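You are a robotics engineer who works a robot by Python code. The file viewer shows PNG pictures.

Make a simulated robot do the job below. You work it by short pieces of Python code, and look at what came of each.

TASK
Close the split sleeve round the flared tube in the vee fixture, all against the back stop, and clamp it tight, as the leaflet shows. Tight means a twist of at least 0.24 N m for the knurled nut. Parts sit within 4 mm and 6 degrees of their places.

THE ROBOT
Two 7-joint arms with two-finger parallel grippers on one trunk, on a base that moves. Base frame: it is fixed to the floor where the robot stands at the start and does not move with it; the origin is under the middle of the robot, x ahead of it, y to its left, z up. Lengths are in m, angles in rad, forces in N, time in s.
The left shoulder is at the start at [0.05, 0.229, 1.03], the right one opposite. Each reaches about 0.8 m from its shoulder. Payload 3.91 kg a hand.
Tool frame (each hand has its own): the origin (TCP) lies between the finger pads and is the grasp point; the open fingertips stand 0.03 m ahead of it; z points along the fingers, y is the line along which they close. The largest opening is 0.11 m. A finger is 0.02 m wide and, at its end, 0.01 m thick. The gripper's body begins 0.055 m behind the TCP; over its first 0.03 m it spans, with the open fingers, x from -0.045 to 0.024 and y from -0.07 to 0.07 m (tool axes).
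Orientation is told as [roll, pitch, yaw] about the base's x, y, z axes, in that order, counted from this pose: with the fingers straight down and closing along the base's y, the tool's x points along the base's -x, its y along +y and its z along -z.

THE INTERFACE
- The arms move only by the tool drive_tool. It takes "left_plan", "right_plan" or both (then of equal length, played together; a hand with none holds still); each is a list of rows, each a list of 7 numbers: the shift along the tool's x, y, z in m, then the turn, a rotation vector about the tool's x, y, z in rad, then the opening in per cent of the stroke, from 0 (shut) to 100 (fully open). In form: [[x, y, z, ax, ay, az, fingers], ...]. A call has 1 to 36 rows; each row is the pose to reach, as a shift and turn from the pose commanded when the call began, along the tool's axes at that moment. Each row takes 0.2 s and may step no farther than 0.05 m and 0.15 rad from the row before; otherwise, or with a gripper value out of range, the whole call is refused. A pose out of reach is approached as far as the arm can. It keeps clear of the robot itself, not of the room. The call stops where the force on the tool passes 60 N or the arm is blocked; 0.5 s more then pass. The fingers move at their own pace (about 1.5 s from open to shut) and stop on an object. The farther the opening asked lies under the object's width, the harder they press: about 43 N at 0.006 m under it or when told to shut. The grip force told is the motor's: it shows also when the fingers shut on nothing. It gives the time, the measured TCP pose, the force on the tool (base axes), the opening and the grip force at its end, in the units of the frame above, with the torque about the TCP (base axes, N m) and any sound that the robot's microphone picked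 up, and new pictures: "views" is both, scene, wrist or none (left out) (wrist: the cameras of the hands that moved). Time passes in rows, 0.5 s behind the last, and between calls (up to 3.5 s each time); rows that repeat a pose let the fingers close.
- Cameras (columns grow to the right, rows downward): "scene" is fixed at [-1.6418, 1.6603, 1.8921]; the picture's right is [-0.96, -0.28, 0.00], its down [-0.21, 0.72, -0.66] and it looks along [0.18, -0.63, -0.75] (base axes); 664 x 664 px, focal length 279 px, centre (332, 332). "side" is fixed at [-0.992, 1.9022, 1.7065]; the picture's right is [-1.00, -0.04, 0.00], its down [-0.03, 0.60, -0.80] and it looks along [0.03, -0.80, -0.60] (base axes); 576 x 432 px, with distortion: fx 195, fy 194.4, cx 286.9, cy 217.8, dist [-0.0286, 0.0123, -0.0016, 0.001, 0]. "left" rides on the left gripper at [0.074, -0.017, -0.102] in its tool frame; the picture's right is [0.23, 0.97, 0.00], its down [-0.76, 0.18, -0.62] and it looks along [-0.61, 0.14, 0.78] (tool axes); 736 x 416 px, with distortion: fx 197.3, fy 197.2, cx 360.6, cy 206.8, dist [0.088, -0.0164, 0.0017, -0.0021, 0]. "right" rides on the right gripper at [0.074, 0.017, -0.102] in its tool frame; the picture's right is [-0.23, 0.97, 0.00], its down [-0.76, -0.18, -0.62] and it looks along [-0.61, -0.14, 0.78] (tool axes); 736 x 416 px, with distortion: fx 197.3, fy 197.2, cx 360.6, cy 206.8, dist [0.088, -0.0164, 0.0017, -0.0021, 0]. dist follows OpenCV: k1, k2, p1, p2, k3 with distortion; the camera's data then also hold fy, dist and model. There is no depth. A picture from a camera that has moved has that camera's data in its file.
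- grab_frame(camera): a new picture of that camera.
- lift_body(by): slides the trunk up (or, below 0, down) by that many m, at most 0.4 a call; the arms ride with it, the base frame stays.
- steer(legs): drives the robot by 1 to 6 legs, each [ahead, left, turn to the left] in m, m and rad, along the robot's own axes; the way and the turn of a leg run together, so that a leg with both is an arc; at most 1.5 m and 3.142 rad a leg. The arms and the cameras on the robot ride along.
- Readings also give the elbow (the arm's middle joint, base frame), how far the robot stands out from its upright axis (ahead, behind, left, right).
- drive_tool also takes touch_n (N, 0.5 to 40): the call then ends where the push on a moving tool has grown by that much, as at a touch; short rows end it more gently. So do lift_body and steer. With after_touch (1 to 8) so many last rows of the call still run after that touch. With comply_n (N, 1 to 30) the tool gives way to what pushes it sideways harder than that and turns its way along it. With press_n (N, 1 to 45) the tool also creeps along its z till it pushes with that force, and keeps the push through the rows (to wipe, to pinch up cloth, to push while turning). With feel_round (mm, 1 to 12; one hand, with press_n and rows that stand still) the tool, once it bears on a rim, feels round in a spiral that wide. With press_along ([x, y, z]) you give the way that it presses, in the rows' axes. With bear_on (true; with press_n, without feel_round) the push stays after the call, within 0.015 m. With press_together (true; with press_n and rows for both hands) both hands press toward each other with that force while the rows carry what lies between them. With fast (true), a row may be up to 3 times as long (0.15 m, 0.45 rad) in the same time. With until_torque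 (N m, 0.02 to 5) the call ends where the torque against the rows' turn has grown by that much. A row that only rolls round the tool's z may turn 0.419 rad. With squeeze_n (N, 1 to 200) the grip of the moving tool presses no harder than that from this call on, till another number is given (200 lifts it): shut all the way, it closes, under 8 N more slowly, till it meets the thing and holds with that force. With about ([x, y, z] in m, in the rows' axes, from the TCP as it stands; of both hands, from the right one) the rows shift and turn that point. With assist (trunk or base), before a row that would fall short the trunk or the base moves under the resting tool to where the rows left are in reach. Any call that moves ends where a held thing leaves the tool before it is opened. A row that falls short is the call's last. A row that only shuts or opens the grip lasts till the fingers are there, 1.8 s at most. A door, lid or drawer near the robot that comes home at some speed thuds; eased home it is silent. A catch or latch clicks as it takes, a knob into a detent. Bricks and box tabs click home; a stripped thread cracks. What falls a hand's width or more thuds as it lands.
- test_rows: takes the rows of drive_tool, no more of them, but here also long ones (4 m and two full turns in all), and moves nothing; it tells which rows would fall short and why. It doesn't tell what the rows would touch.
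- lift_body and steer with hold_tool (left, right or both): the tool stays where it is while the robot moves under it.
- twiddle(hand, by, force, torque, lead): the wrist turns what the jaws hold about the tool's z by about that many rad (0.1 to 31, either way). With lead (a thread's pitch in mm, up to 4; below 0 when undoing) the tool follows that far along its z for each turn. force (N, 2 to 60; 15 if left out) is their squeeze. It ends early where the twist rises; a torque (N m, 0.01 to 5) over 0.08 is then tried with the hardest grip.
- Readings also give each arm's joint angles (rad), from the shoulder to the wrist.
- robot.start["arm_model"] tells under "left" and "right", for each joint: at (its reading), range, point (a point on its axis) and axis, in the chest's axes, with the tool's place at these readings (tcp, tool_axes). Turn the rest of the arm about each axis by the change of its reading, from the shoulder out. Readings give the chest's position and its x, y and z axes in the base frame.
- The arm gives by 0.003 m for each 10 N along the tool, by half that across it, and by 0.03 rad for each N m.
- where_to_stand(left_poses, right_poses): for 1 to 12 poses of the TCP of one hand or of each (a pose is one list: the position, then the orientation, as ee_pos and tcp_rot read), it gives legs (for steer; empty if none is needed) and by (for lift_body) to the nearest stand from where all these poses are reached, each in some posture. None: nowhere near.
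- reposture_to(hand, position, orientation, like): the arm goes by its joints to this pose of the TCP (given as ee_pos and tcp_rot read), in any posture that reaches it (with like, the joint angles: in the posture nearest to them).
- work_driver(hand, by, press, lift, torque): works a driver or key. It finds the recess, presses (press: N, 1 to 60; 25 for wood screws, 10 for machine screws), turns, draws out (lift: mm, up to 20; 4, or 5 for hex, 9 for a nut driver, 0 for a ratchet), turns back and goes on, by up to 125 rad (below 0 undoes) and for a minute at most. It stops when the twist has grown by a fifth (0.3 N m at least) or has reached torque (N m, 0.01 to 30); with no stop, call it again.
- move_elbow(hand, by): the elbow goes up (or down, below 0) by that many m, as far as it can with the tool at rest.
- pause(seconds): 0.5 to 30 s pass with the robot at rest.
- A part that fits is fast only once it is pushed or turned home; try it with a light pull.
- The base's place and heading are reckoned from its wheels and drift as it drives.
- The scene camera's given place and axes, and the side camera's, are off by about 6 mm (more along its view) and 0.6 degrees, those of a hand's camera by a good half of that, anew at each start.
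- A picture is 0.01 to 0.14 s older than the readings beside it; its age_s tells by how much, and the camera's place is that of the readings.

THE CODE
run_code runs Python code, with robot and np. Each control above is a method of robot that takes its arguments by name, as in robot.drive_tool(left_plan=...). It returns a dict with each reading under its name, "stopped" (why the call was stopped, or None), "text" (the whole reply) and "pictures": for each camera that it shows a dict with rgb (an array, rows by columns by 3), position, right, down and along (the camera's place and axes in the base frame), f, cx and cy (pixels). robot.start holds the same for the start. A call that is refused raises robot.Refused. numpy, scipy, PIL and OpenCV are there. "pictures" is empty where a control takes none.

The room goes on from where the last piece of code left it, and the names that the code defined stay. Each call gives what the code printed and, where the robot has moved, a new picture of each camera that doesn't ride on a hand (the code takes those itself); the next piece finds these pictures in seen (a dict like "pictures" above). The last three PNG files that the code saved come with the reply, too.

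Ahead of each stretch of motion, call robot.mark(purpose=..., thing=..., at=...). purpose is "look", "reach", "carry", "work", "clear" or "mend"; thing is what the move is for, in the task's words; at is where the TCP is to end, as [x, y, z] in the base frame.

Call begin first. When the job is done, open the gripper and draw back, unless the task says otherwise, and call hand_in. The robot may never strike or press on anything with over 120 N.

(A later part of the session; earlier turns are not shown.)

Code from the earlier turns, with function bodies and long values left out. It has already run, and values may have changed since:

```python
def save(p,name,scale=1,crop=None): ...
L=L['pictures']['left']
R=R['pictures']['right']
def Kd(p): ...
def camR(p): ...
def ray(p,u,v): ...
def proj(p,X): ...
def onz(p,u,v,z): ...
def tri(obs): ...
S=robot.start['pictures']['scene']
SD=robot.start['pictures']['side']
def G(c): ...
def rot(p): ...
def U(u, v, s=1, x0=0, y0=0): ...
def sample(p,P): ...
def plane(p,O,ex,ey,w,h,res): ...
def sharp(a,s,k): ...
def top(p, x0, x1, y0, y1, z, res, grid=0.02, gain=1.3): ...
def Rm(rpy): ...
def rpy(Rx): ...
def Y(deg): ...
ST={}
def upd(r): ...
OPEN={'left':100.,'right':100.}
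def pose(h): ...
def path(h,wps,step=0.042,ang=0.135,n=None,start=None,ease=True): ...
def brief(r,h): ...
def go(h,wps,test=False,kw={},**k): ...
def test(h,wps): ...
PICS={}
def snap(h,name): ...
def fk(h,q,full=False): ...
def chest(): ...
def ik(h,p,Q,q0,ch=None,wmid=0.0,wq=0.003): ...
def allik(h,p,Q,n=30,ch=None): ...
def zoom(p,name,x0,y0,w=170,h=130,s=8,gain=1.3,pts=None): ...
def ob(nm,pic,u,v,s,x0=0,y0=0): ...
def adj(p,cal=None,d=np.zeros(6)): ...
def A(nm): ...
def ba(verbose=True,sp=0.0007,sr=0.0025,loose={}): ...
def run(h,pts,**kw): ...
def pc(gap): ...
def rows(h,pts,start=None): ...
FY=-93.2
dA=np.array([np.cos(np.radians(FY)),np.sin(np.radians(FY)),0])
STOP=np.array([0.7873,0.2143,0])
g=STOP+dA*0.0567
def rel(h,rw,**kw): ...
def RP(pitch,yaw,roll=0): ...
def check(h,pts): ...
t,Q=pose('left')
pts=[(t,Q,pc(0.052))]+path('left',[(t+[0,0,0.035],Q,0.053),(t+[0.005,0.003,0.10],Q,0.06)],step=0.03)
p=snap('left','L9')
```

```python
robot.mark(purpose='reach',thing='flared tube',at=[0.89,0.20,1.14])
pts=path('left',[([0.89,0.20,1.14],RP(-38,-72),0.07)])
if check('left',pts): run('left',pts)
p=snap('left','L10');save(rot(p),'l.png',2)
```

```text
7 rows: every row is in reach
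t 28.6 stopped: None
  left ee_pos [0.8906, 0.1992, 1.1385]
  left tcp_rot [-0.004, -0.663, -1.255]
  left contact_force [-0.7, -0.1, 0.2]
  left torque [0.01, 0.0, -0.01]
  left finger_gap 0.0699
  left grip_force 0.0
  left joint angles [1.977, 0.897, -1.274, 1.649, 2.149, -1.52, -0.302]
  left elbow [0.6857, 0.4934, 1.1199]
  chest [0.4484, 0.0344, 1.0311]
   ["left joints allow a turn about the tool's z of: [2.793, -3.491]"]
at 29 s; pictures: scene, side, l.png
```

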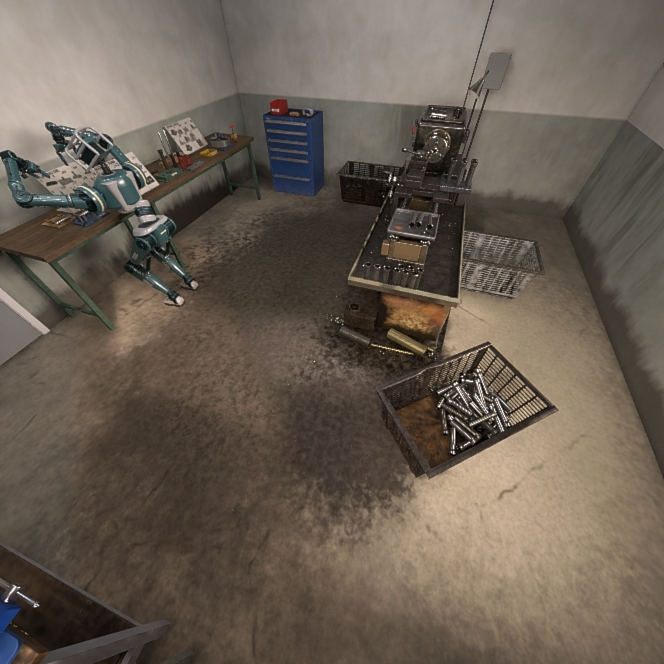

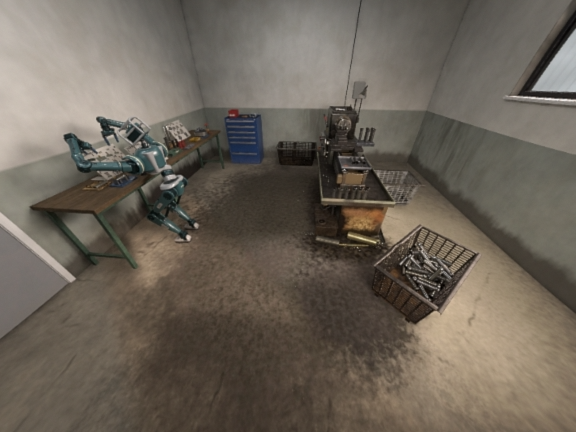

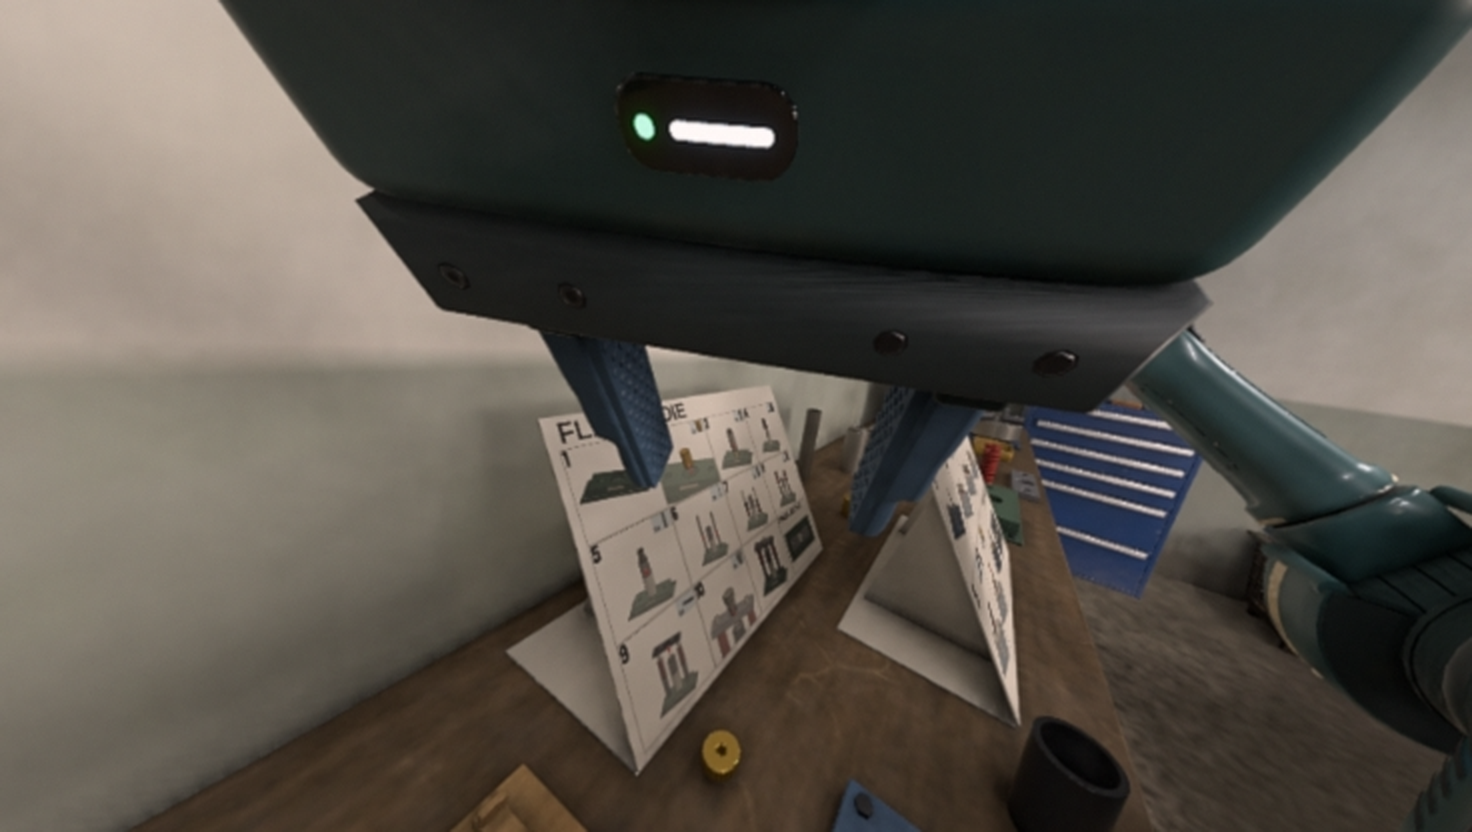

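```python
for z in (0.3,0.35,0.4,0.45): print(z,onz(L,692/2,15/2,z))
print('knee',tri([(S,682/4,90+735/4),(SD,20+1003/6,100+700/6),(L,692/2,15/2)]))
print('leg',tri([(L,240/2,290/2),(R,608/2,368/2)]), onz(L,485/2,210/2,0),onz(L,482/2,195/2,0))
save(seen['scene'],'s.png',7,(80,180,240,320))
save(seen['side'],'sd.png',9,(110,160,230,260))
```

```text
0.3 [0.2065 0.1402 0.3   ]
0.35 [0.2102 0.1436 0.35  ]
0.4 [0.214  0.1469 0.4   ]
0.45 [0.2177 0.1503 0.45  ]
knee (array([0.2272, 0.1623, 0.4076]), [0.0219, 0.0223, 0.0194])
leg (array([ 0.6014, -0.2993,  0.7711]), [0.0027, 0.0027]) [ 0.6955 -0.3742  0.    ] [ 0.6585 -0.3762  0.    ]
at 29 s; pictures: s.png, sd.png
```

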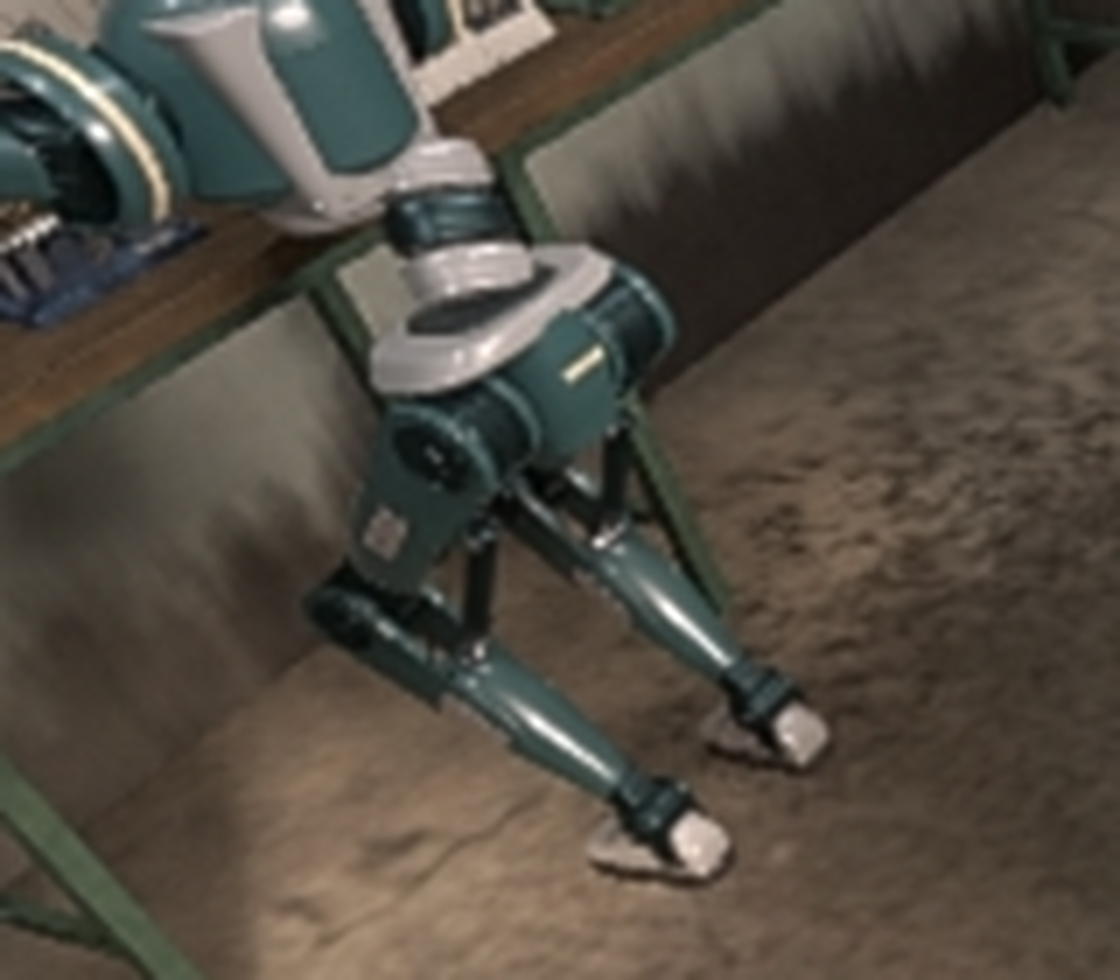

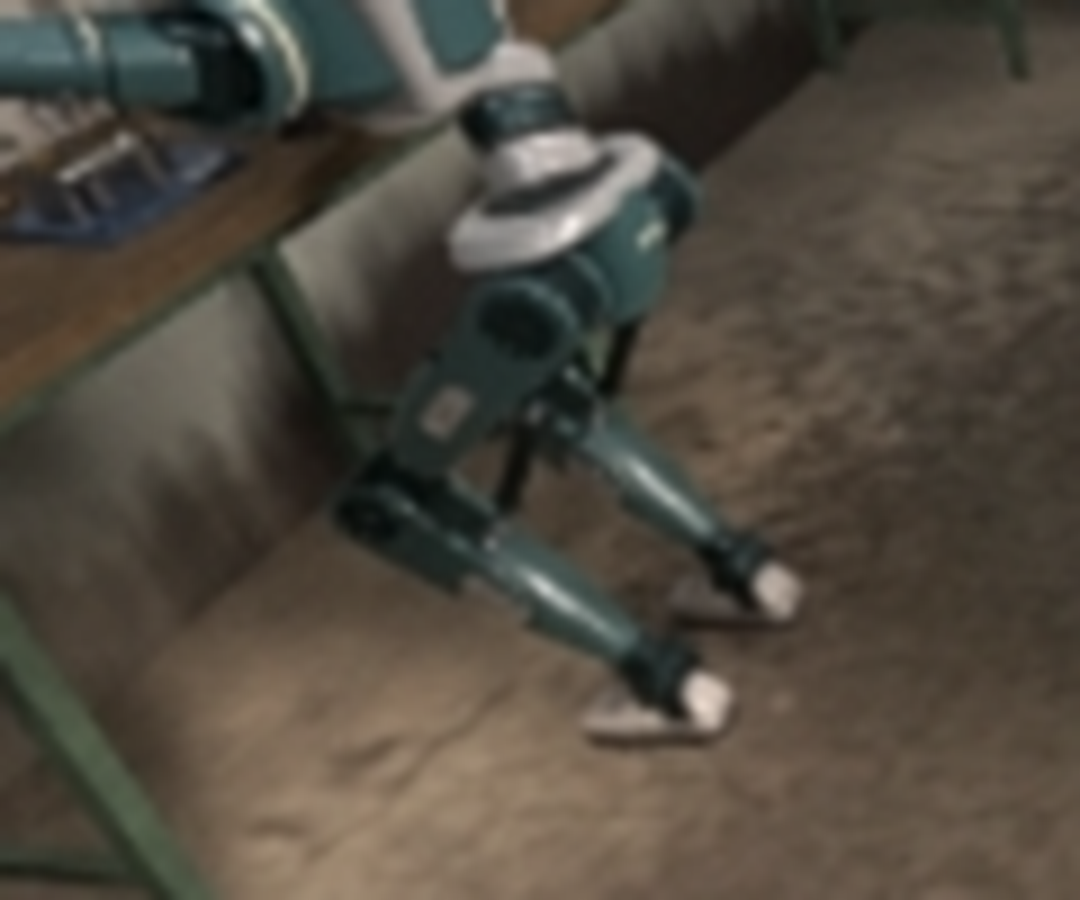

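```python
robot.mark(purpose='reach',thing='strap and flared tube',at=[0.81,-0.42,1.14])
r=upd(robot.steer(legs=[[-0.08,-0.14,0.0],[0.0,-0.48,0.0]]));print(r['text'])
p=snap('left','L11');save(rot(p),'l.png',2)
p=snap('right','R11');save(rot(p),'r.png',2)
```

```text
clock: 36.1
left_ee_pos: [0.8112, -0.1031, 1.1379]
left_tcp_rot: [-0.005, -0.662, -1.253]
left_contact_force: [-0.3, 0.1, 0.1]
left_torque: [0.0, 0.02, 0.0]
left_finger_gap: 0.0699
left_grip_force: 0.0
left_joint angles: [1.977, 0.899, -1.274, 1.651, 2.149, -1.52, -0.302]
left_elbow: [0.6074, 0.1918, 1.1205]
right_ee_pos: [0.7778, -0.3547, 1.1681]
right_tcp_rot: [0.0, 0.002, 0.005]
right_contact_force: [0.1, 1.0, 0.4]
right_torque: [0.01, 0.01, -0.02]
right_finger_gap: 0.11
right_grip_force: 0.0
right_joint angles: [2.257, 0.361, -1.491, 1.33, -0.977, 2.002, -2.011]
right_elbow: [0.649, -0.5895, 1.2228]
trunk travel left (down, up): [-0.252, 0.251]
robot x, y, heading: [0.3706, -0.2717, 0.005]
stands out: [0.494, 0.295, 0.529, 0.384]
chest position: [0.3697, -0.2722, 1.0315]
chest axes: [[1.0, 0.0049, 0.0], [-0.0049, 1.0, 0.0], [0.0, 0.0, 1.0]]
stops so far: 1
stopped in leg 2: the robot was blocked (the scanner: something stands in the base's way); the commanded pose is now the measured one
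at 36 s; pictures: scene, side, l.png, r.png
```

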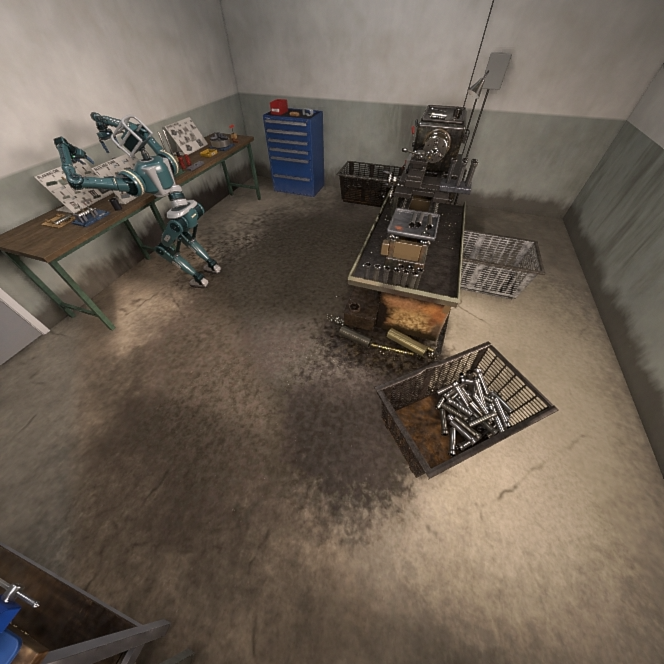

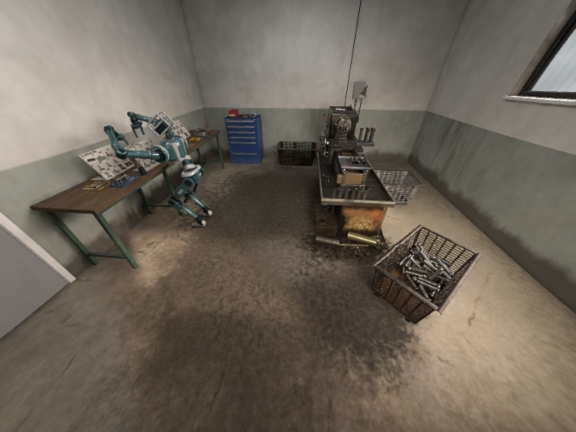

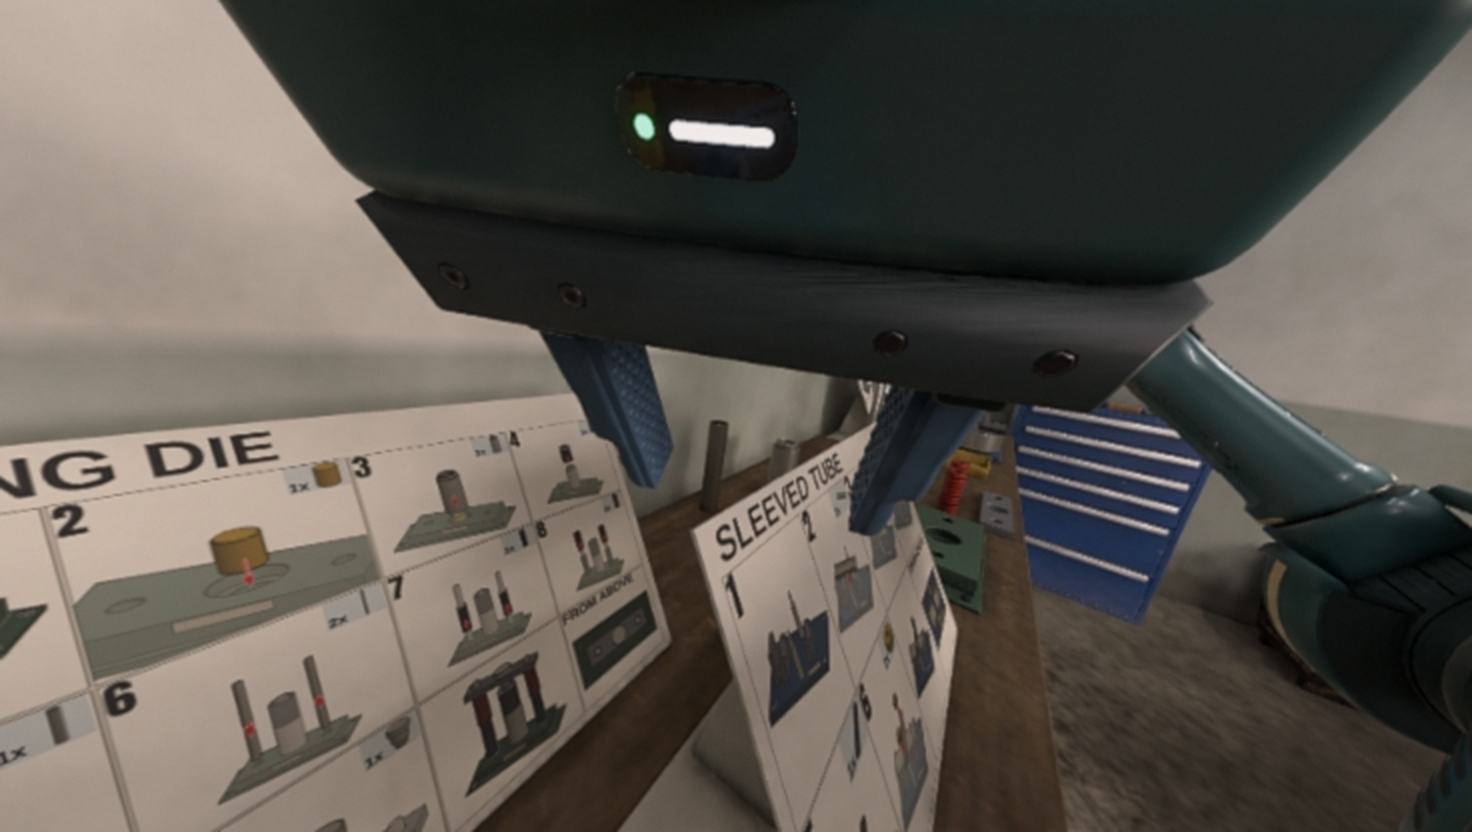

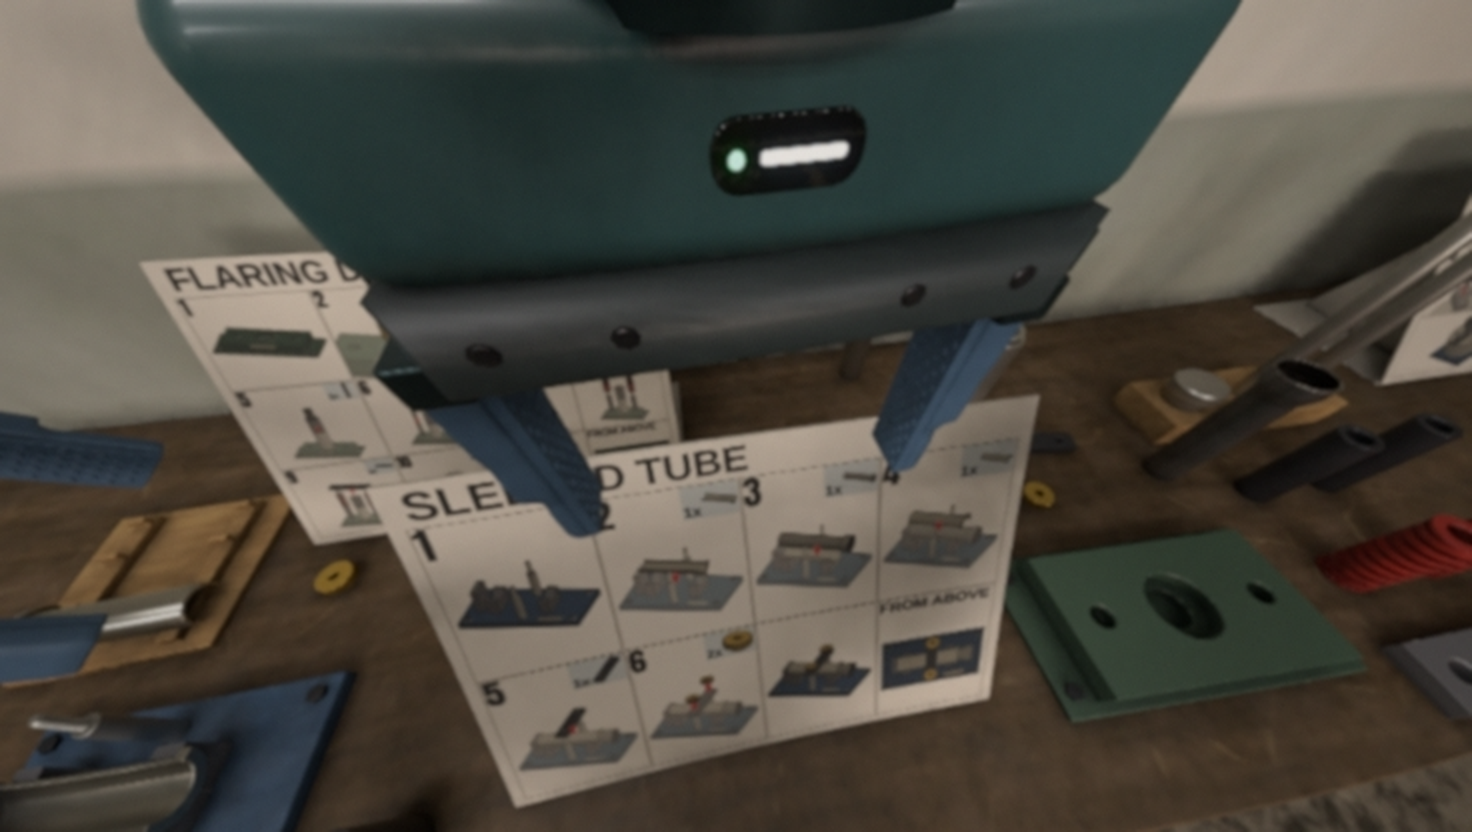

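```python
robot.mark(purpose='reach',thing='strap and flared tube',at=[0.77,-0.81,1.168])
r=upd(robot.steer(legs=[[-0.04,-0.03,0.0],[0.0,-0.25,0.0],[0.035,-0.18,0.0]]));print(r['text'])
p=snap('left','L12');save(rot(p),'l.png',2)
p=snap('right','R12');save(rot(p),'r.png',2)
```

```text
clock: 41.1
left_ee_pos: [0.8107, -0.5586, 1.1391]
left_tcp_rot: [-0.004, -0.661, -1.251]
left_contact_force: [0.3, -0.6, 0.5]
left_torque: [0.02, 0.0, -0.01]
left_finger_gap: 0.0699
left_grip_force: 0.0
left_joint angles: [1.977, 0.899, -1.274, 1.651, 2.149, -1.52, -0.302]
left_elbow: [0.6026, -0.267, 1.1224]
right_ee_pos: [0.7771, -0.8094, 1.1667]
right_tcp_rot: [0.003, -0.001, 0.007]
right_contact_force: [-0.1, -1.3, 0.2]
right_torque: [0.02, 0.03, 0.02]
right_finger_gap: 0.11
right_grip_force: 0.0
right_joint angles: [2.257, 0.361, -1.491, 1.33, -0.977, 2.002, -2.011]
right_elbow: [0.6494, -1.045, 1.2227]
trunk travel left (down, up): [-0.252, 0.251]
robot x, y, heading: [0.3691, -0.7285, 0.009]
stands out: [0.494, 0.295, 0.528, 0.385]
chest position: [0.3688, -0.7298, 1.0316]
chest axes: [[1.0, 0.008, -0.0001], [-0.008, 1.0, 0.001], [0.0001, -0.001, 1.0]]
stops so far: 1
at 41 s; pictures: scene, side, l.png, r.png
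```

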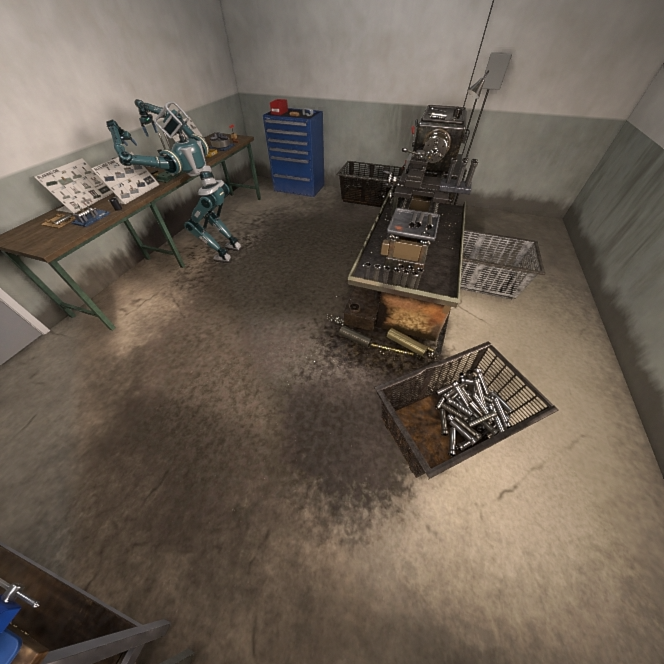

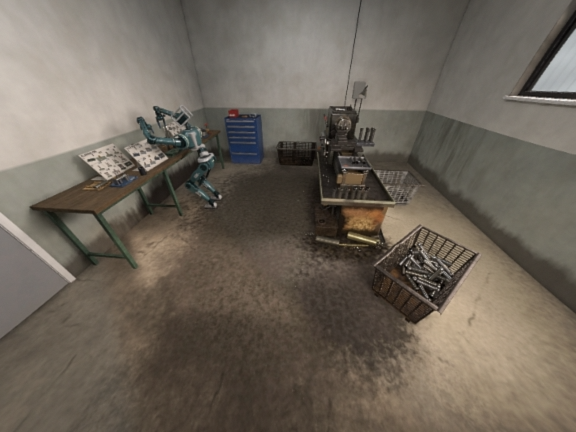

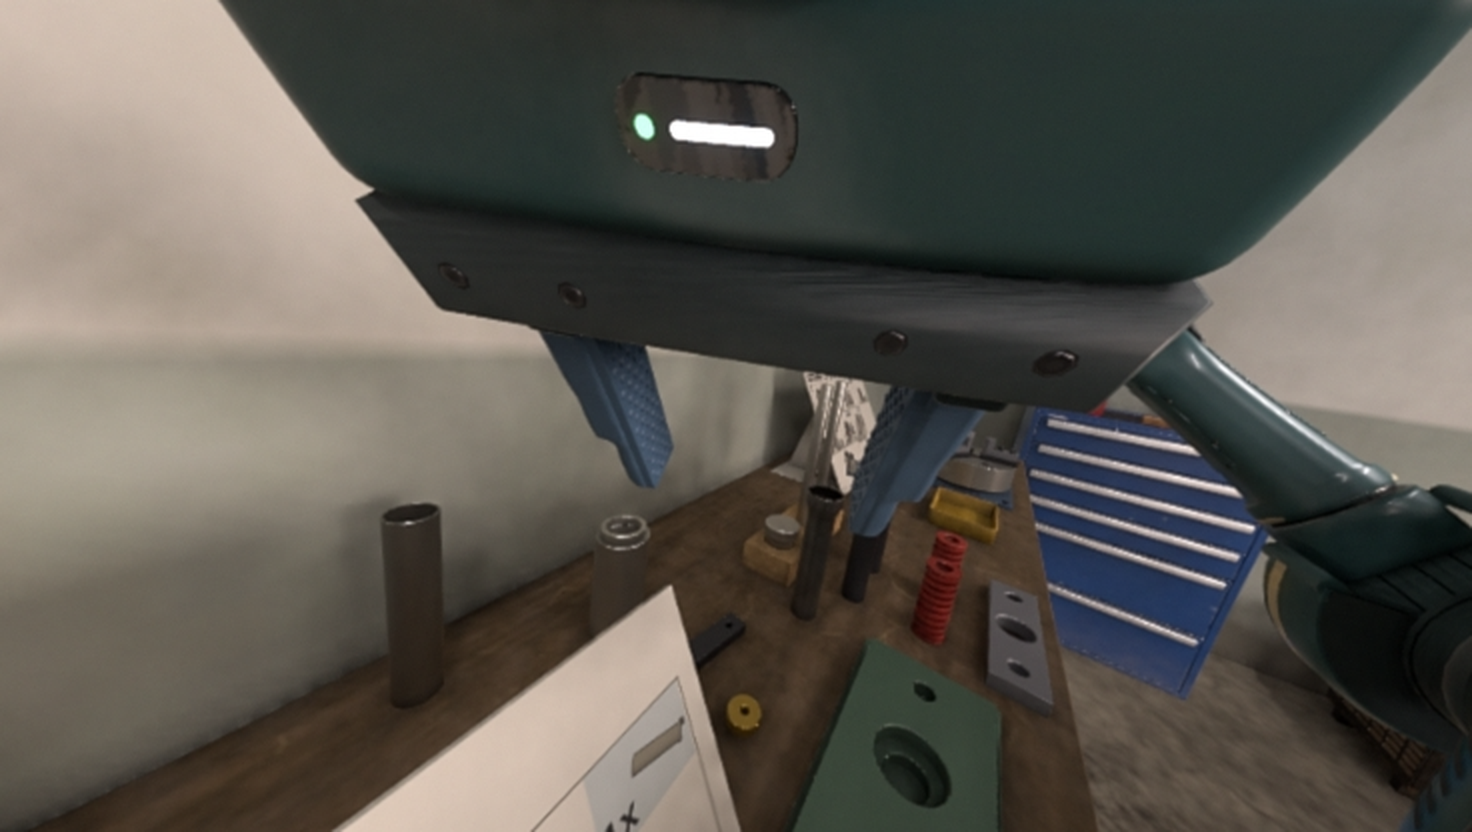

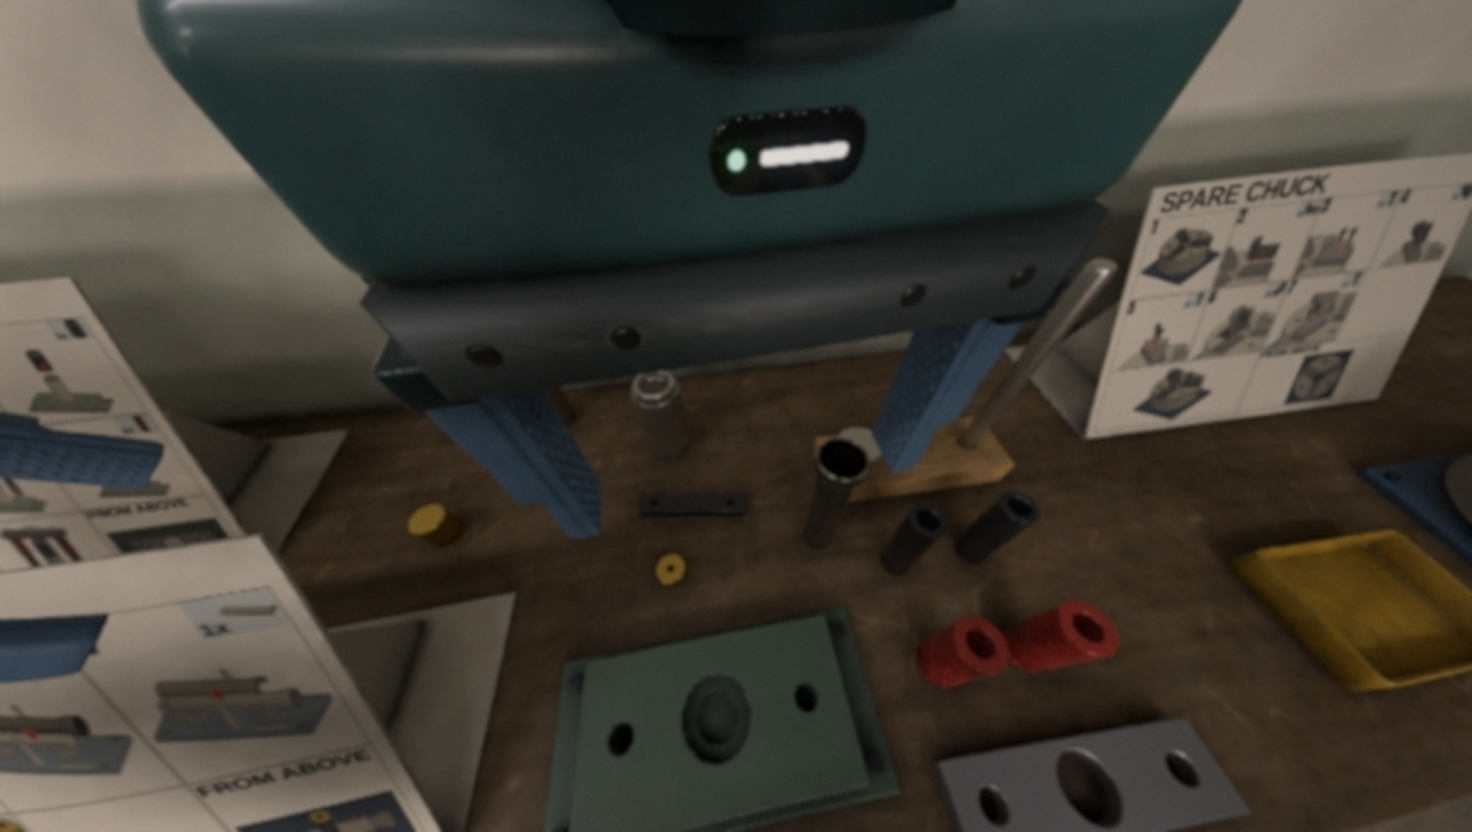

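```python
L12=A('L12');R12=A('R12')
def T2(a,b): return tri([(L12,*U(*a,2)),(R12,*U(*b,2))])
print('nut2',T2((744,711),(670,568)))
print('strap hole R',T2((729,625),(730,502)))
print('tube top',T2((825,493),(842,459)))
print('tube bot',T2((805,609),(820,538)))
print('green BR top',T2((871,640),(828,616)))
print('green hole',T2((924,691),(806,697)))
print('spring',T2((942,566),(980,644)))
print('steel',T2((623,526),(654,384)))
print('leaf TR',T2((670,586),(260,536)))
print('gray',T2((1018,669),(993,804)))
zoom(L12,'a.png',320,220,170,160,7)
zoom(R12,'b.png',300,170,190,140,7)
save(top(R12,0.66,1.10,-1.12,-0.56,0.808,0.0005,gain=1.8),'c.png')
```

```text
nut2 (array([ 0.8651, -0.738 ,  0.8153]), [0.0002, 0.0002])
strap hole R (array([ 0.9306, -0.8185,  0.8129]), [0.0012, 0.0012])
tube top (array([ 0.8701, -0.9137,  0.9736]), [0.0015, 0.0015])
tube bot (array([ 0.8669, -0.9161,  0.8027]), [0.0021, 0.0021])
green BR top (array([ 0.78  , -0.8905,  0.8271]), [0.0008, 0.0008])
green hole (array([ 0.7225, -0.8472,  0.8367]), [0.0, 0.0])
spring (array([ 0.7255, -0.9839,  0.9011]), [0.0012, 0.0012])
steel (array([ 1.0477, -0.753 ,  0.9255]), [0.0028, 0.0028])
leaf TR (array([ 0.8439, -0.5694,  1.062 ]), [0.0006, 0.0006])
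gray (array([ 0.6318, -0.9701,  0.821 ]), [0.0006, 0.0006])
at 41 s; pictures: a.png, b.png, c.png
```

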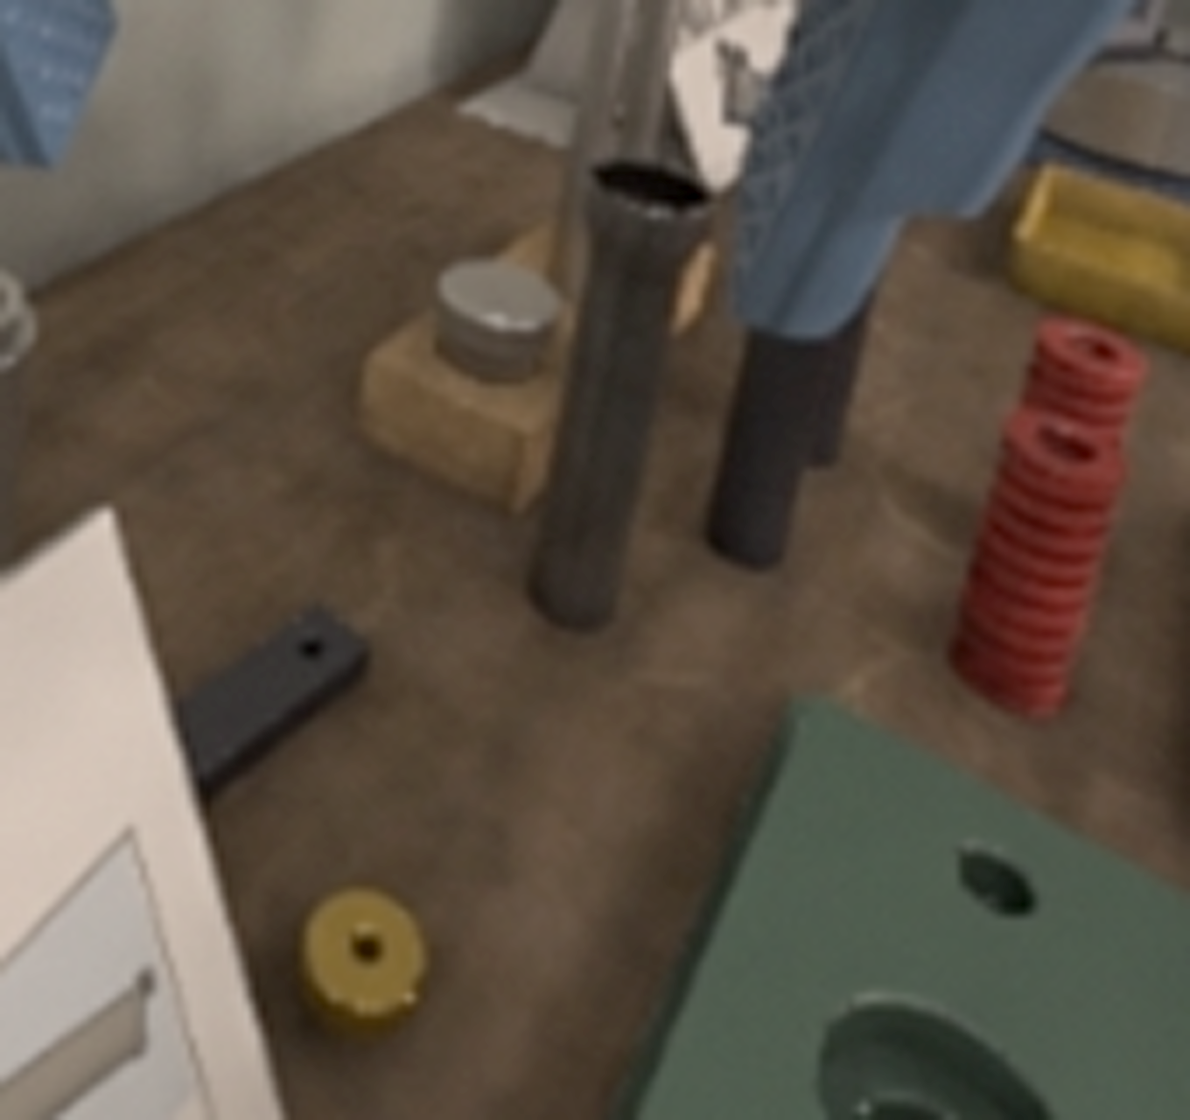

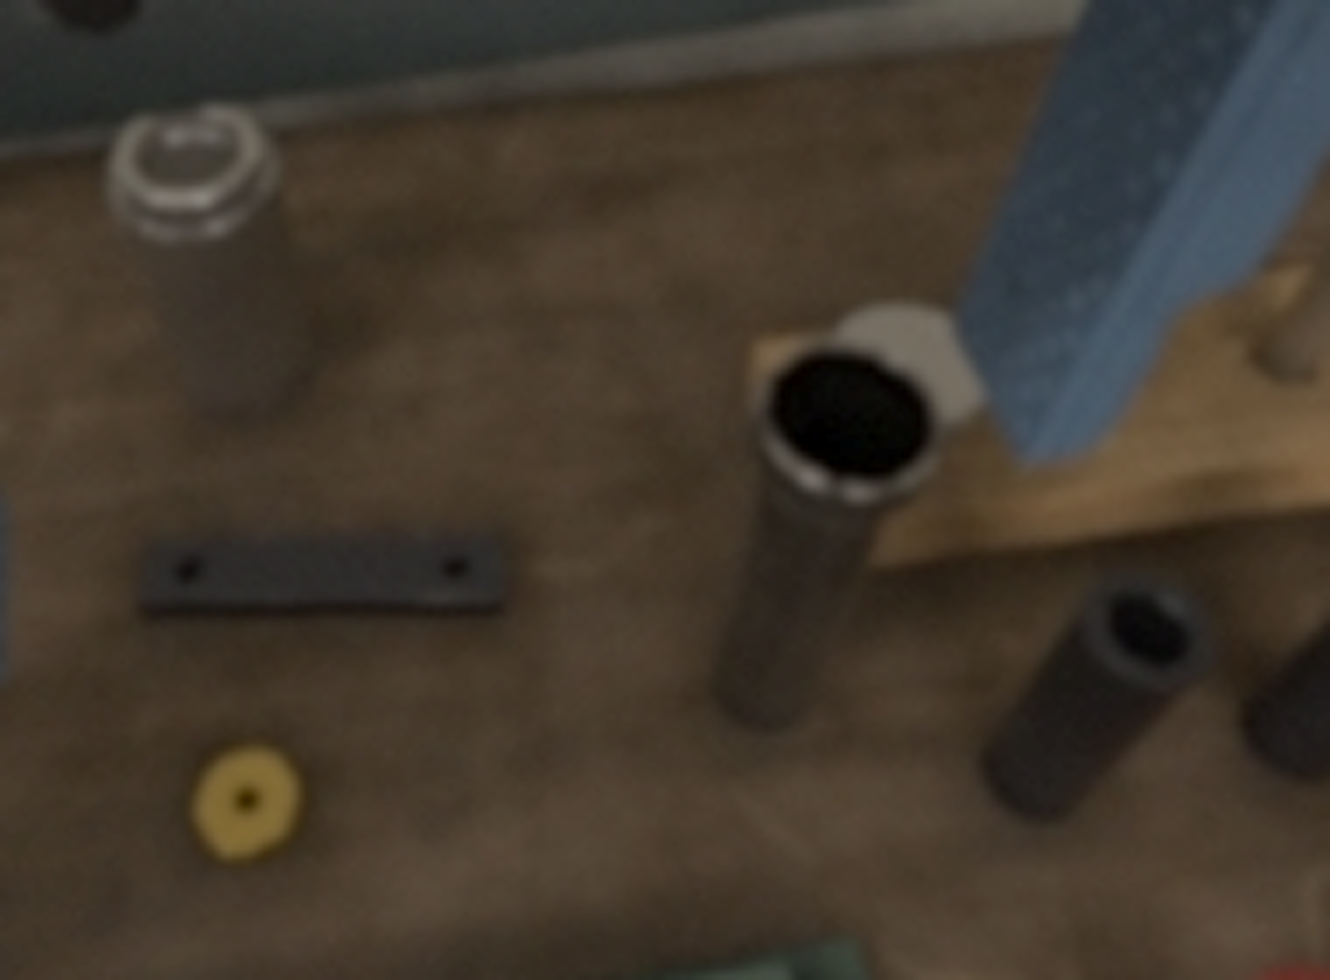

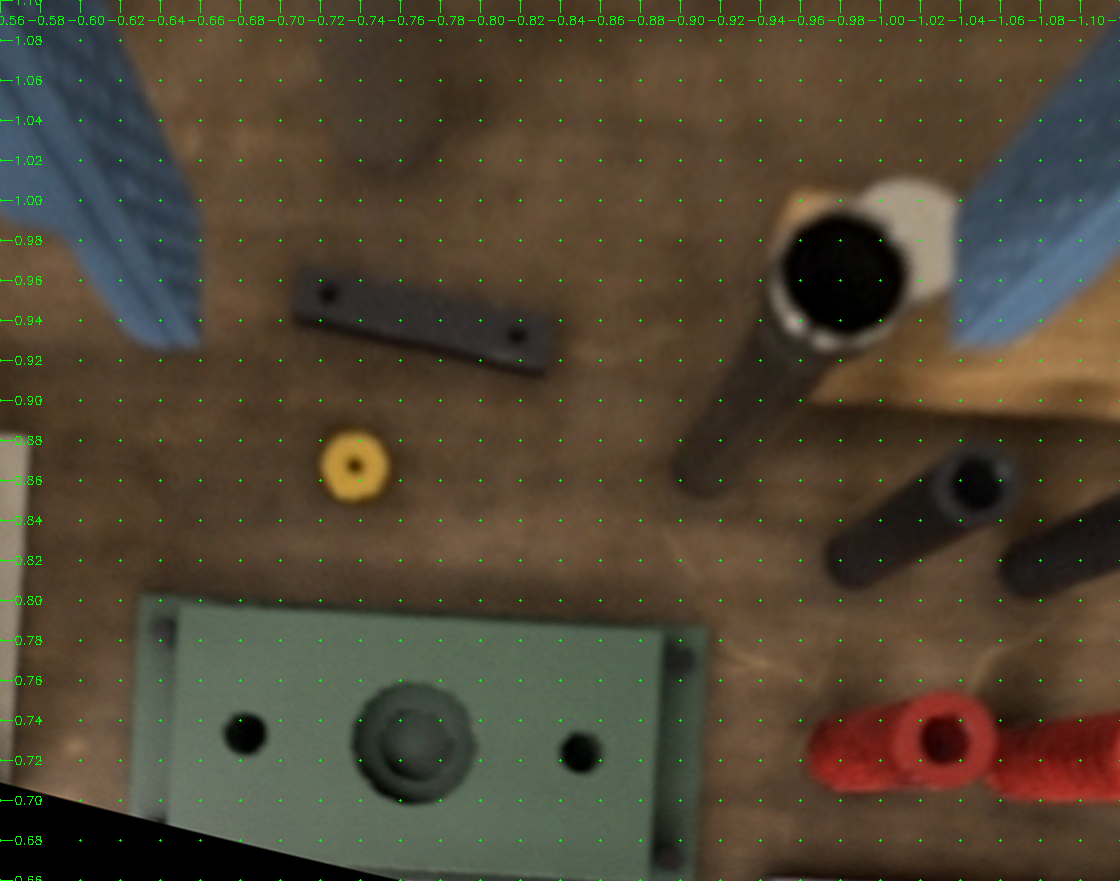

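```python
p=A('L4');t,Q=PICS['L4']['tcp']
for uv in [(442,310),(1090,411),(358,200),(1210,302)]:
    o,d=ray(p,*U(*uv,2));o=Q.T@(o-t);d=Q.T@d;print(uv,o+d*(0.024-o[0])/d[0])
sd=np.array([-0.0205,-0.094,0]);sd/=np.linalg.norm(sd);sy=np.degrees(np.arctan2(sd[1],sd[0]))
g=np.array([0.941,-0.7715,0])+sd*0.015
robot.mark(purpose='reach',thing='strap',at=[g[0],g[1],0.834])
pts=path('right',[([0.89,-0.785,1.05],Y(-65),0.06),(g+[0,0,0.915],Y(sy),0.046)])
q=np.array(ST['right_joint angles'])
for pp,QQ,o in pts[::3]+[(g+[0,0,0.834],Y(sy),0)]:
    q,e,el=ik('right',pp,QQ,q);print(pp,q.round(2),round(e,4),el)
if check('right',pts+[(g+[0,0,0.834],Y(sy),40)]): run('right',pts)
p=snap('right','R13');save(rot(p),'r.png',2)
save(top(A('R13'),0.84,1.09,-0.88,-0.66,0.811,0.0002,grid=0.01,gain=2.2),'c.png')
```

```text
(442, 310) [ 0.024   0.0528 -0.0572]
(1090, 411) [ 0.024  -0.0546 -0.0571]
(358, 200) [ 0.024   0.0527 -0.0757]
(1210, 302) [ 0.024  -0.0547 -0.0751]
[ 0.786  -0.8066  1.1635] [ 2.25  0.34 -1.51  1.3  -0.99  1.99 -1.96] 0.0 [ 0.6521 -1.0417  1.2209]
[ 0.8314 -0.7937  1.1307] [ 2.21  0.27 -1.62  1.18 -1.03  1.9  -1.65] 0.0 [ 0.6654 -1.0203  1.2123]
[ 0.8716 -0.7861  1.0795] [ 2.14  0.22 -1.72  1.12 -1.06  1.79 -1.3 ] 0.0 [ 0.681  -1.0062  1.1938]
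[ 0.9069 -0.785   1.0142] [ 2.04  0.2  -1.82  1.08 -1.09  1.66 -0.94] 0.0 [ 0.6971 -0.9974  1.1674]
[ 0.9346 -0.7859  0.9271] [ 1.91  0.17 -1.92  1.04 -1.13  1.5  -0.6 ] 0.0 [ 0.7139 -0.9899  1.1288]
[ 0.9378 -0.7862  0.834 ] [ 1.77  0.17 -1.99  1.07 -1.2   1.34 -0.53] 0.0 [ 0.7249 -0.9896  1.0853]
15 rows: every row is in reach
t 44.4 stopped: None
  right ee_pos [0.9344, -0.7861, 0.915]
  right tcp_rot [0.002, 0.002, -1.787]
  right contact_force [0.2, 0.5, -0.5]
  right torque [0.03, -0.01, 0.0]
  right finger_gap 0.0461
  right grip_force 0.1
  right joint angles [1.99, 0.131, -2.131, 1.052, -0.953, 1.384, -0.604]
  right elbow [0.7059, -0.9751, 1.1483]
  chest [0.3688, -0.7264, 1.0319]
   ["right joints allow a turn about the tool's z of: [3.665, -2.443]", 'stops so far: 1']
at 44 s; pictures: scene, side, r.png, c.png
```

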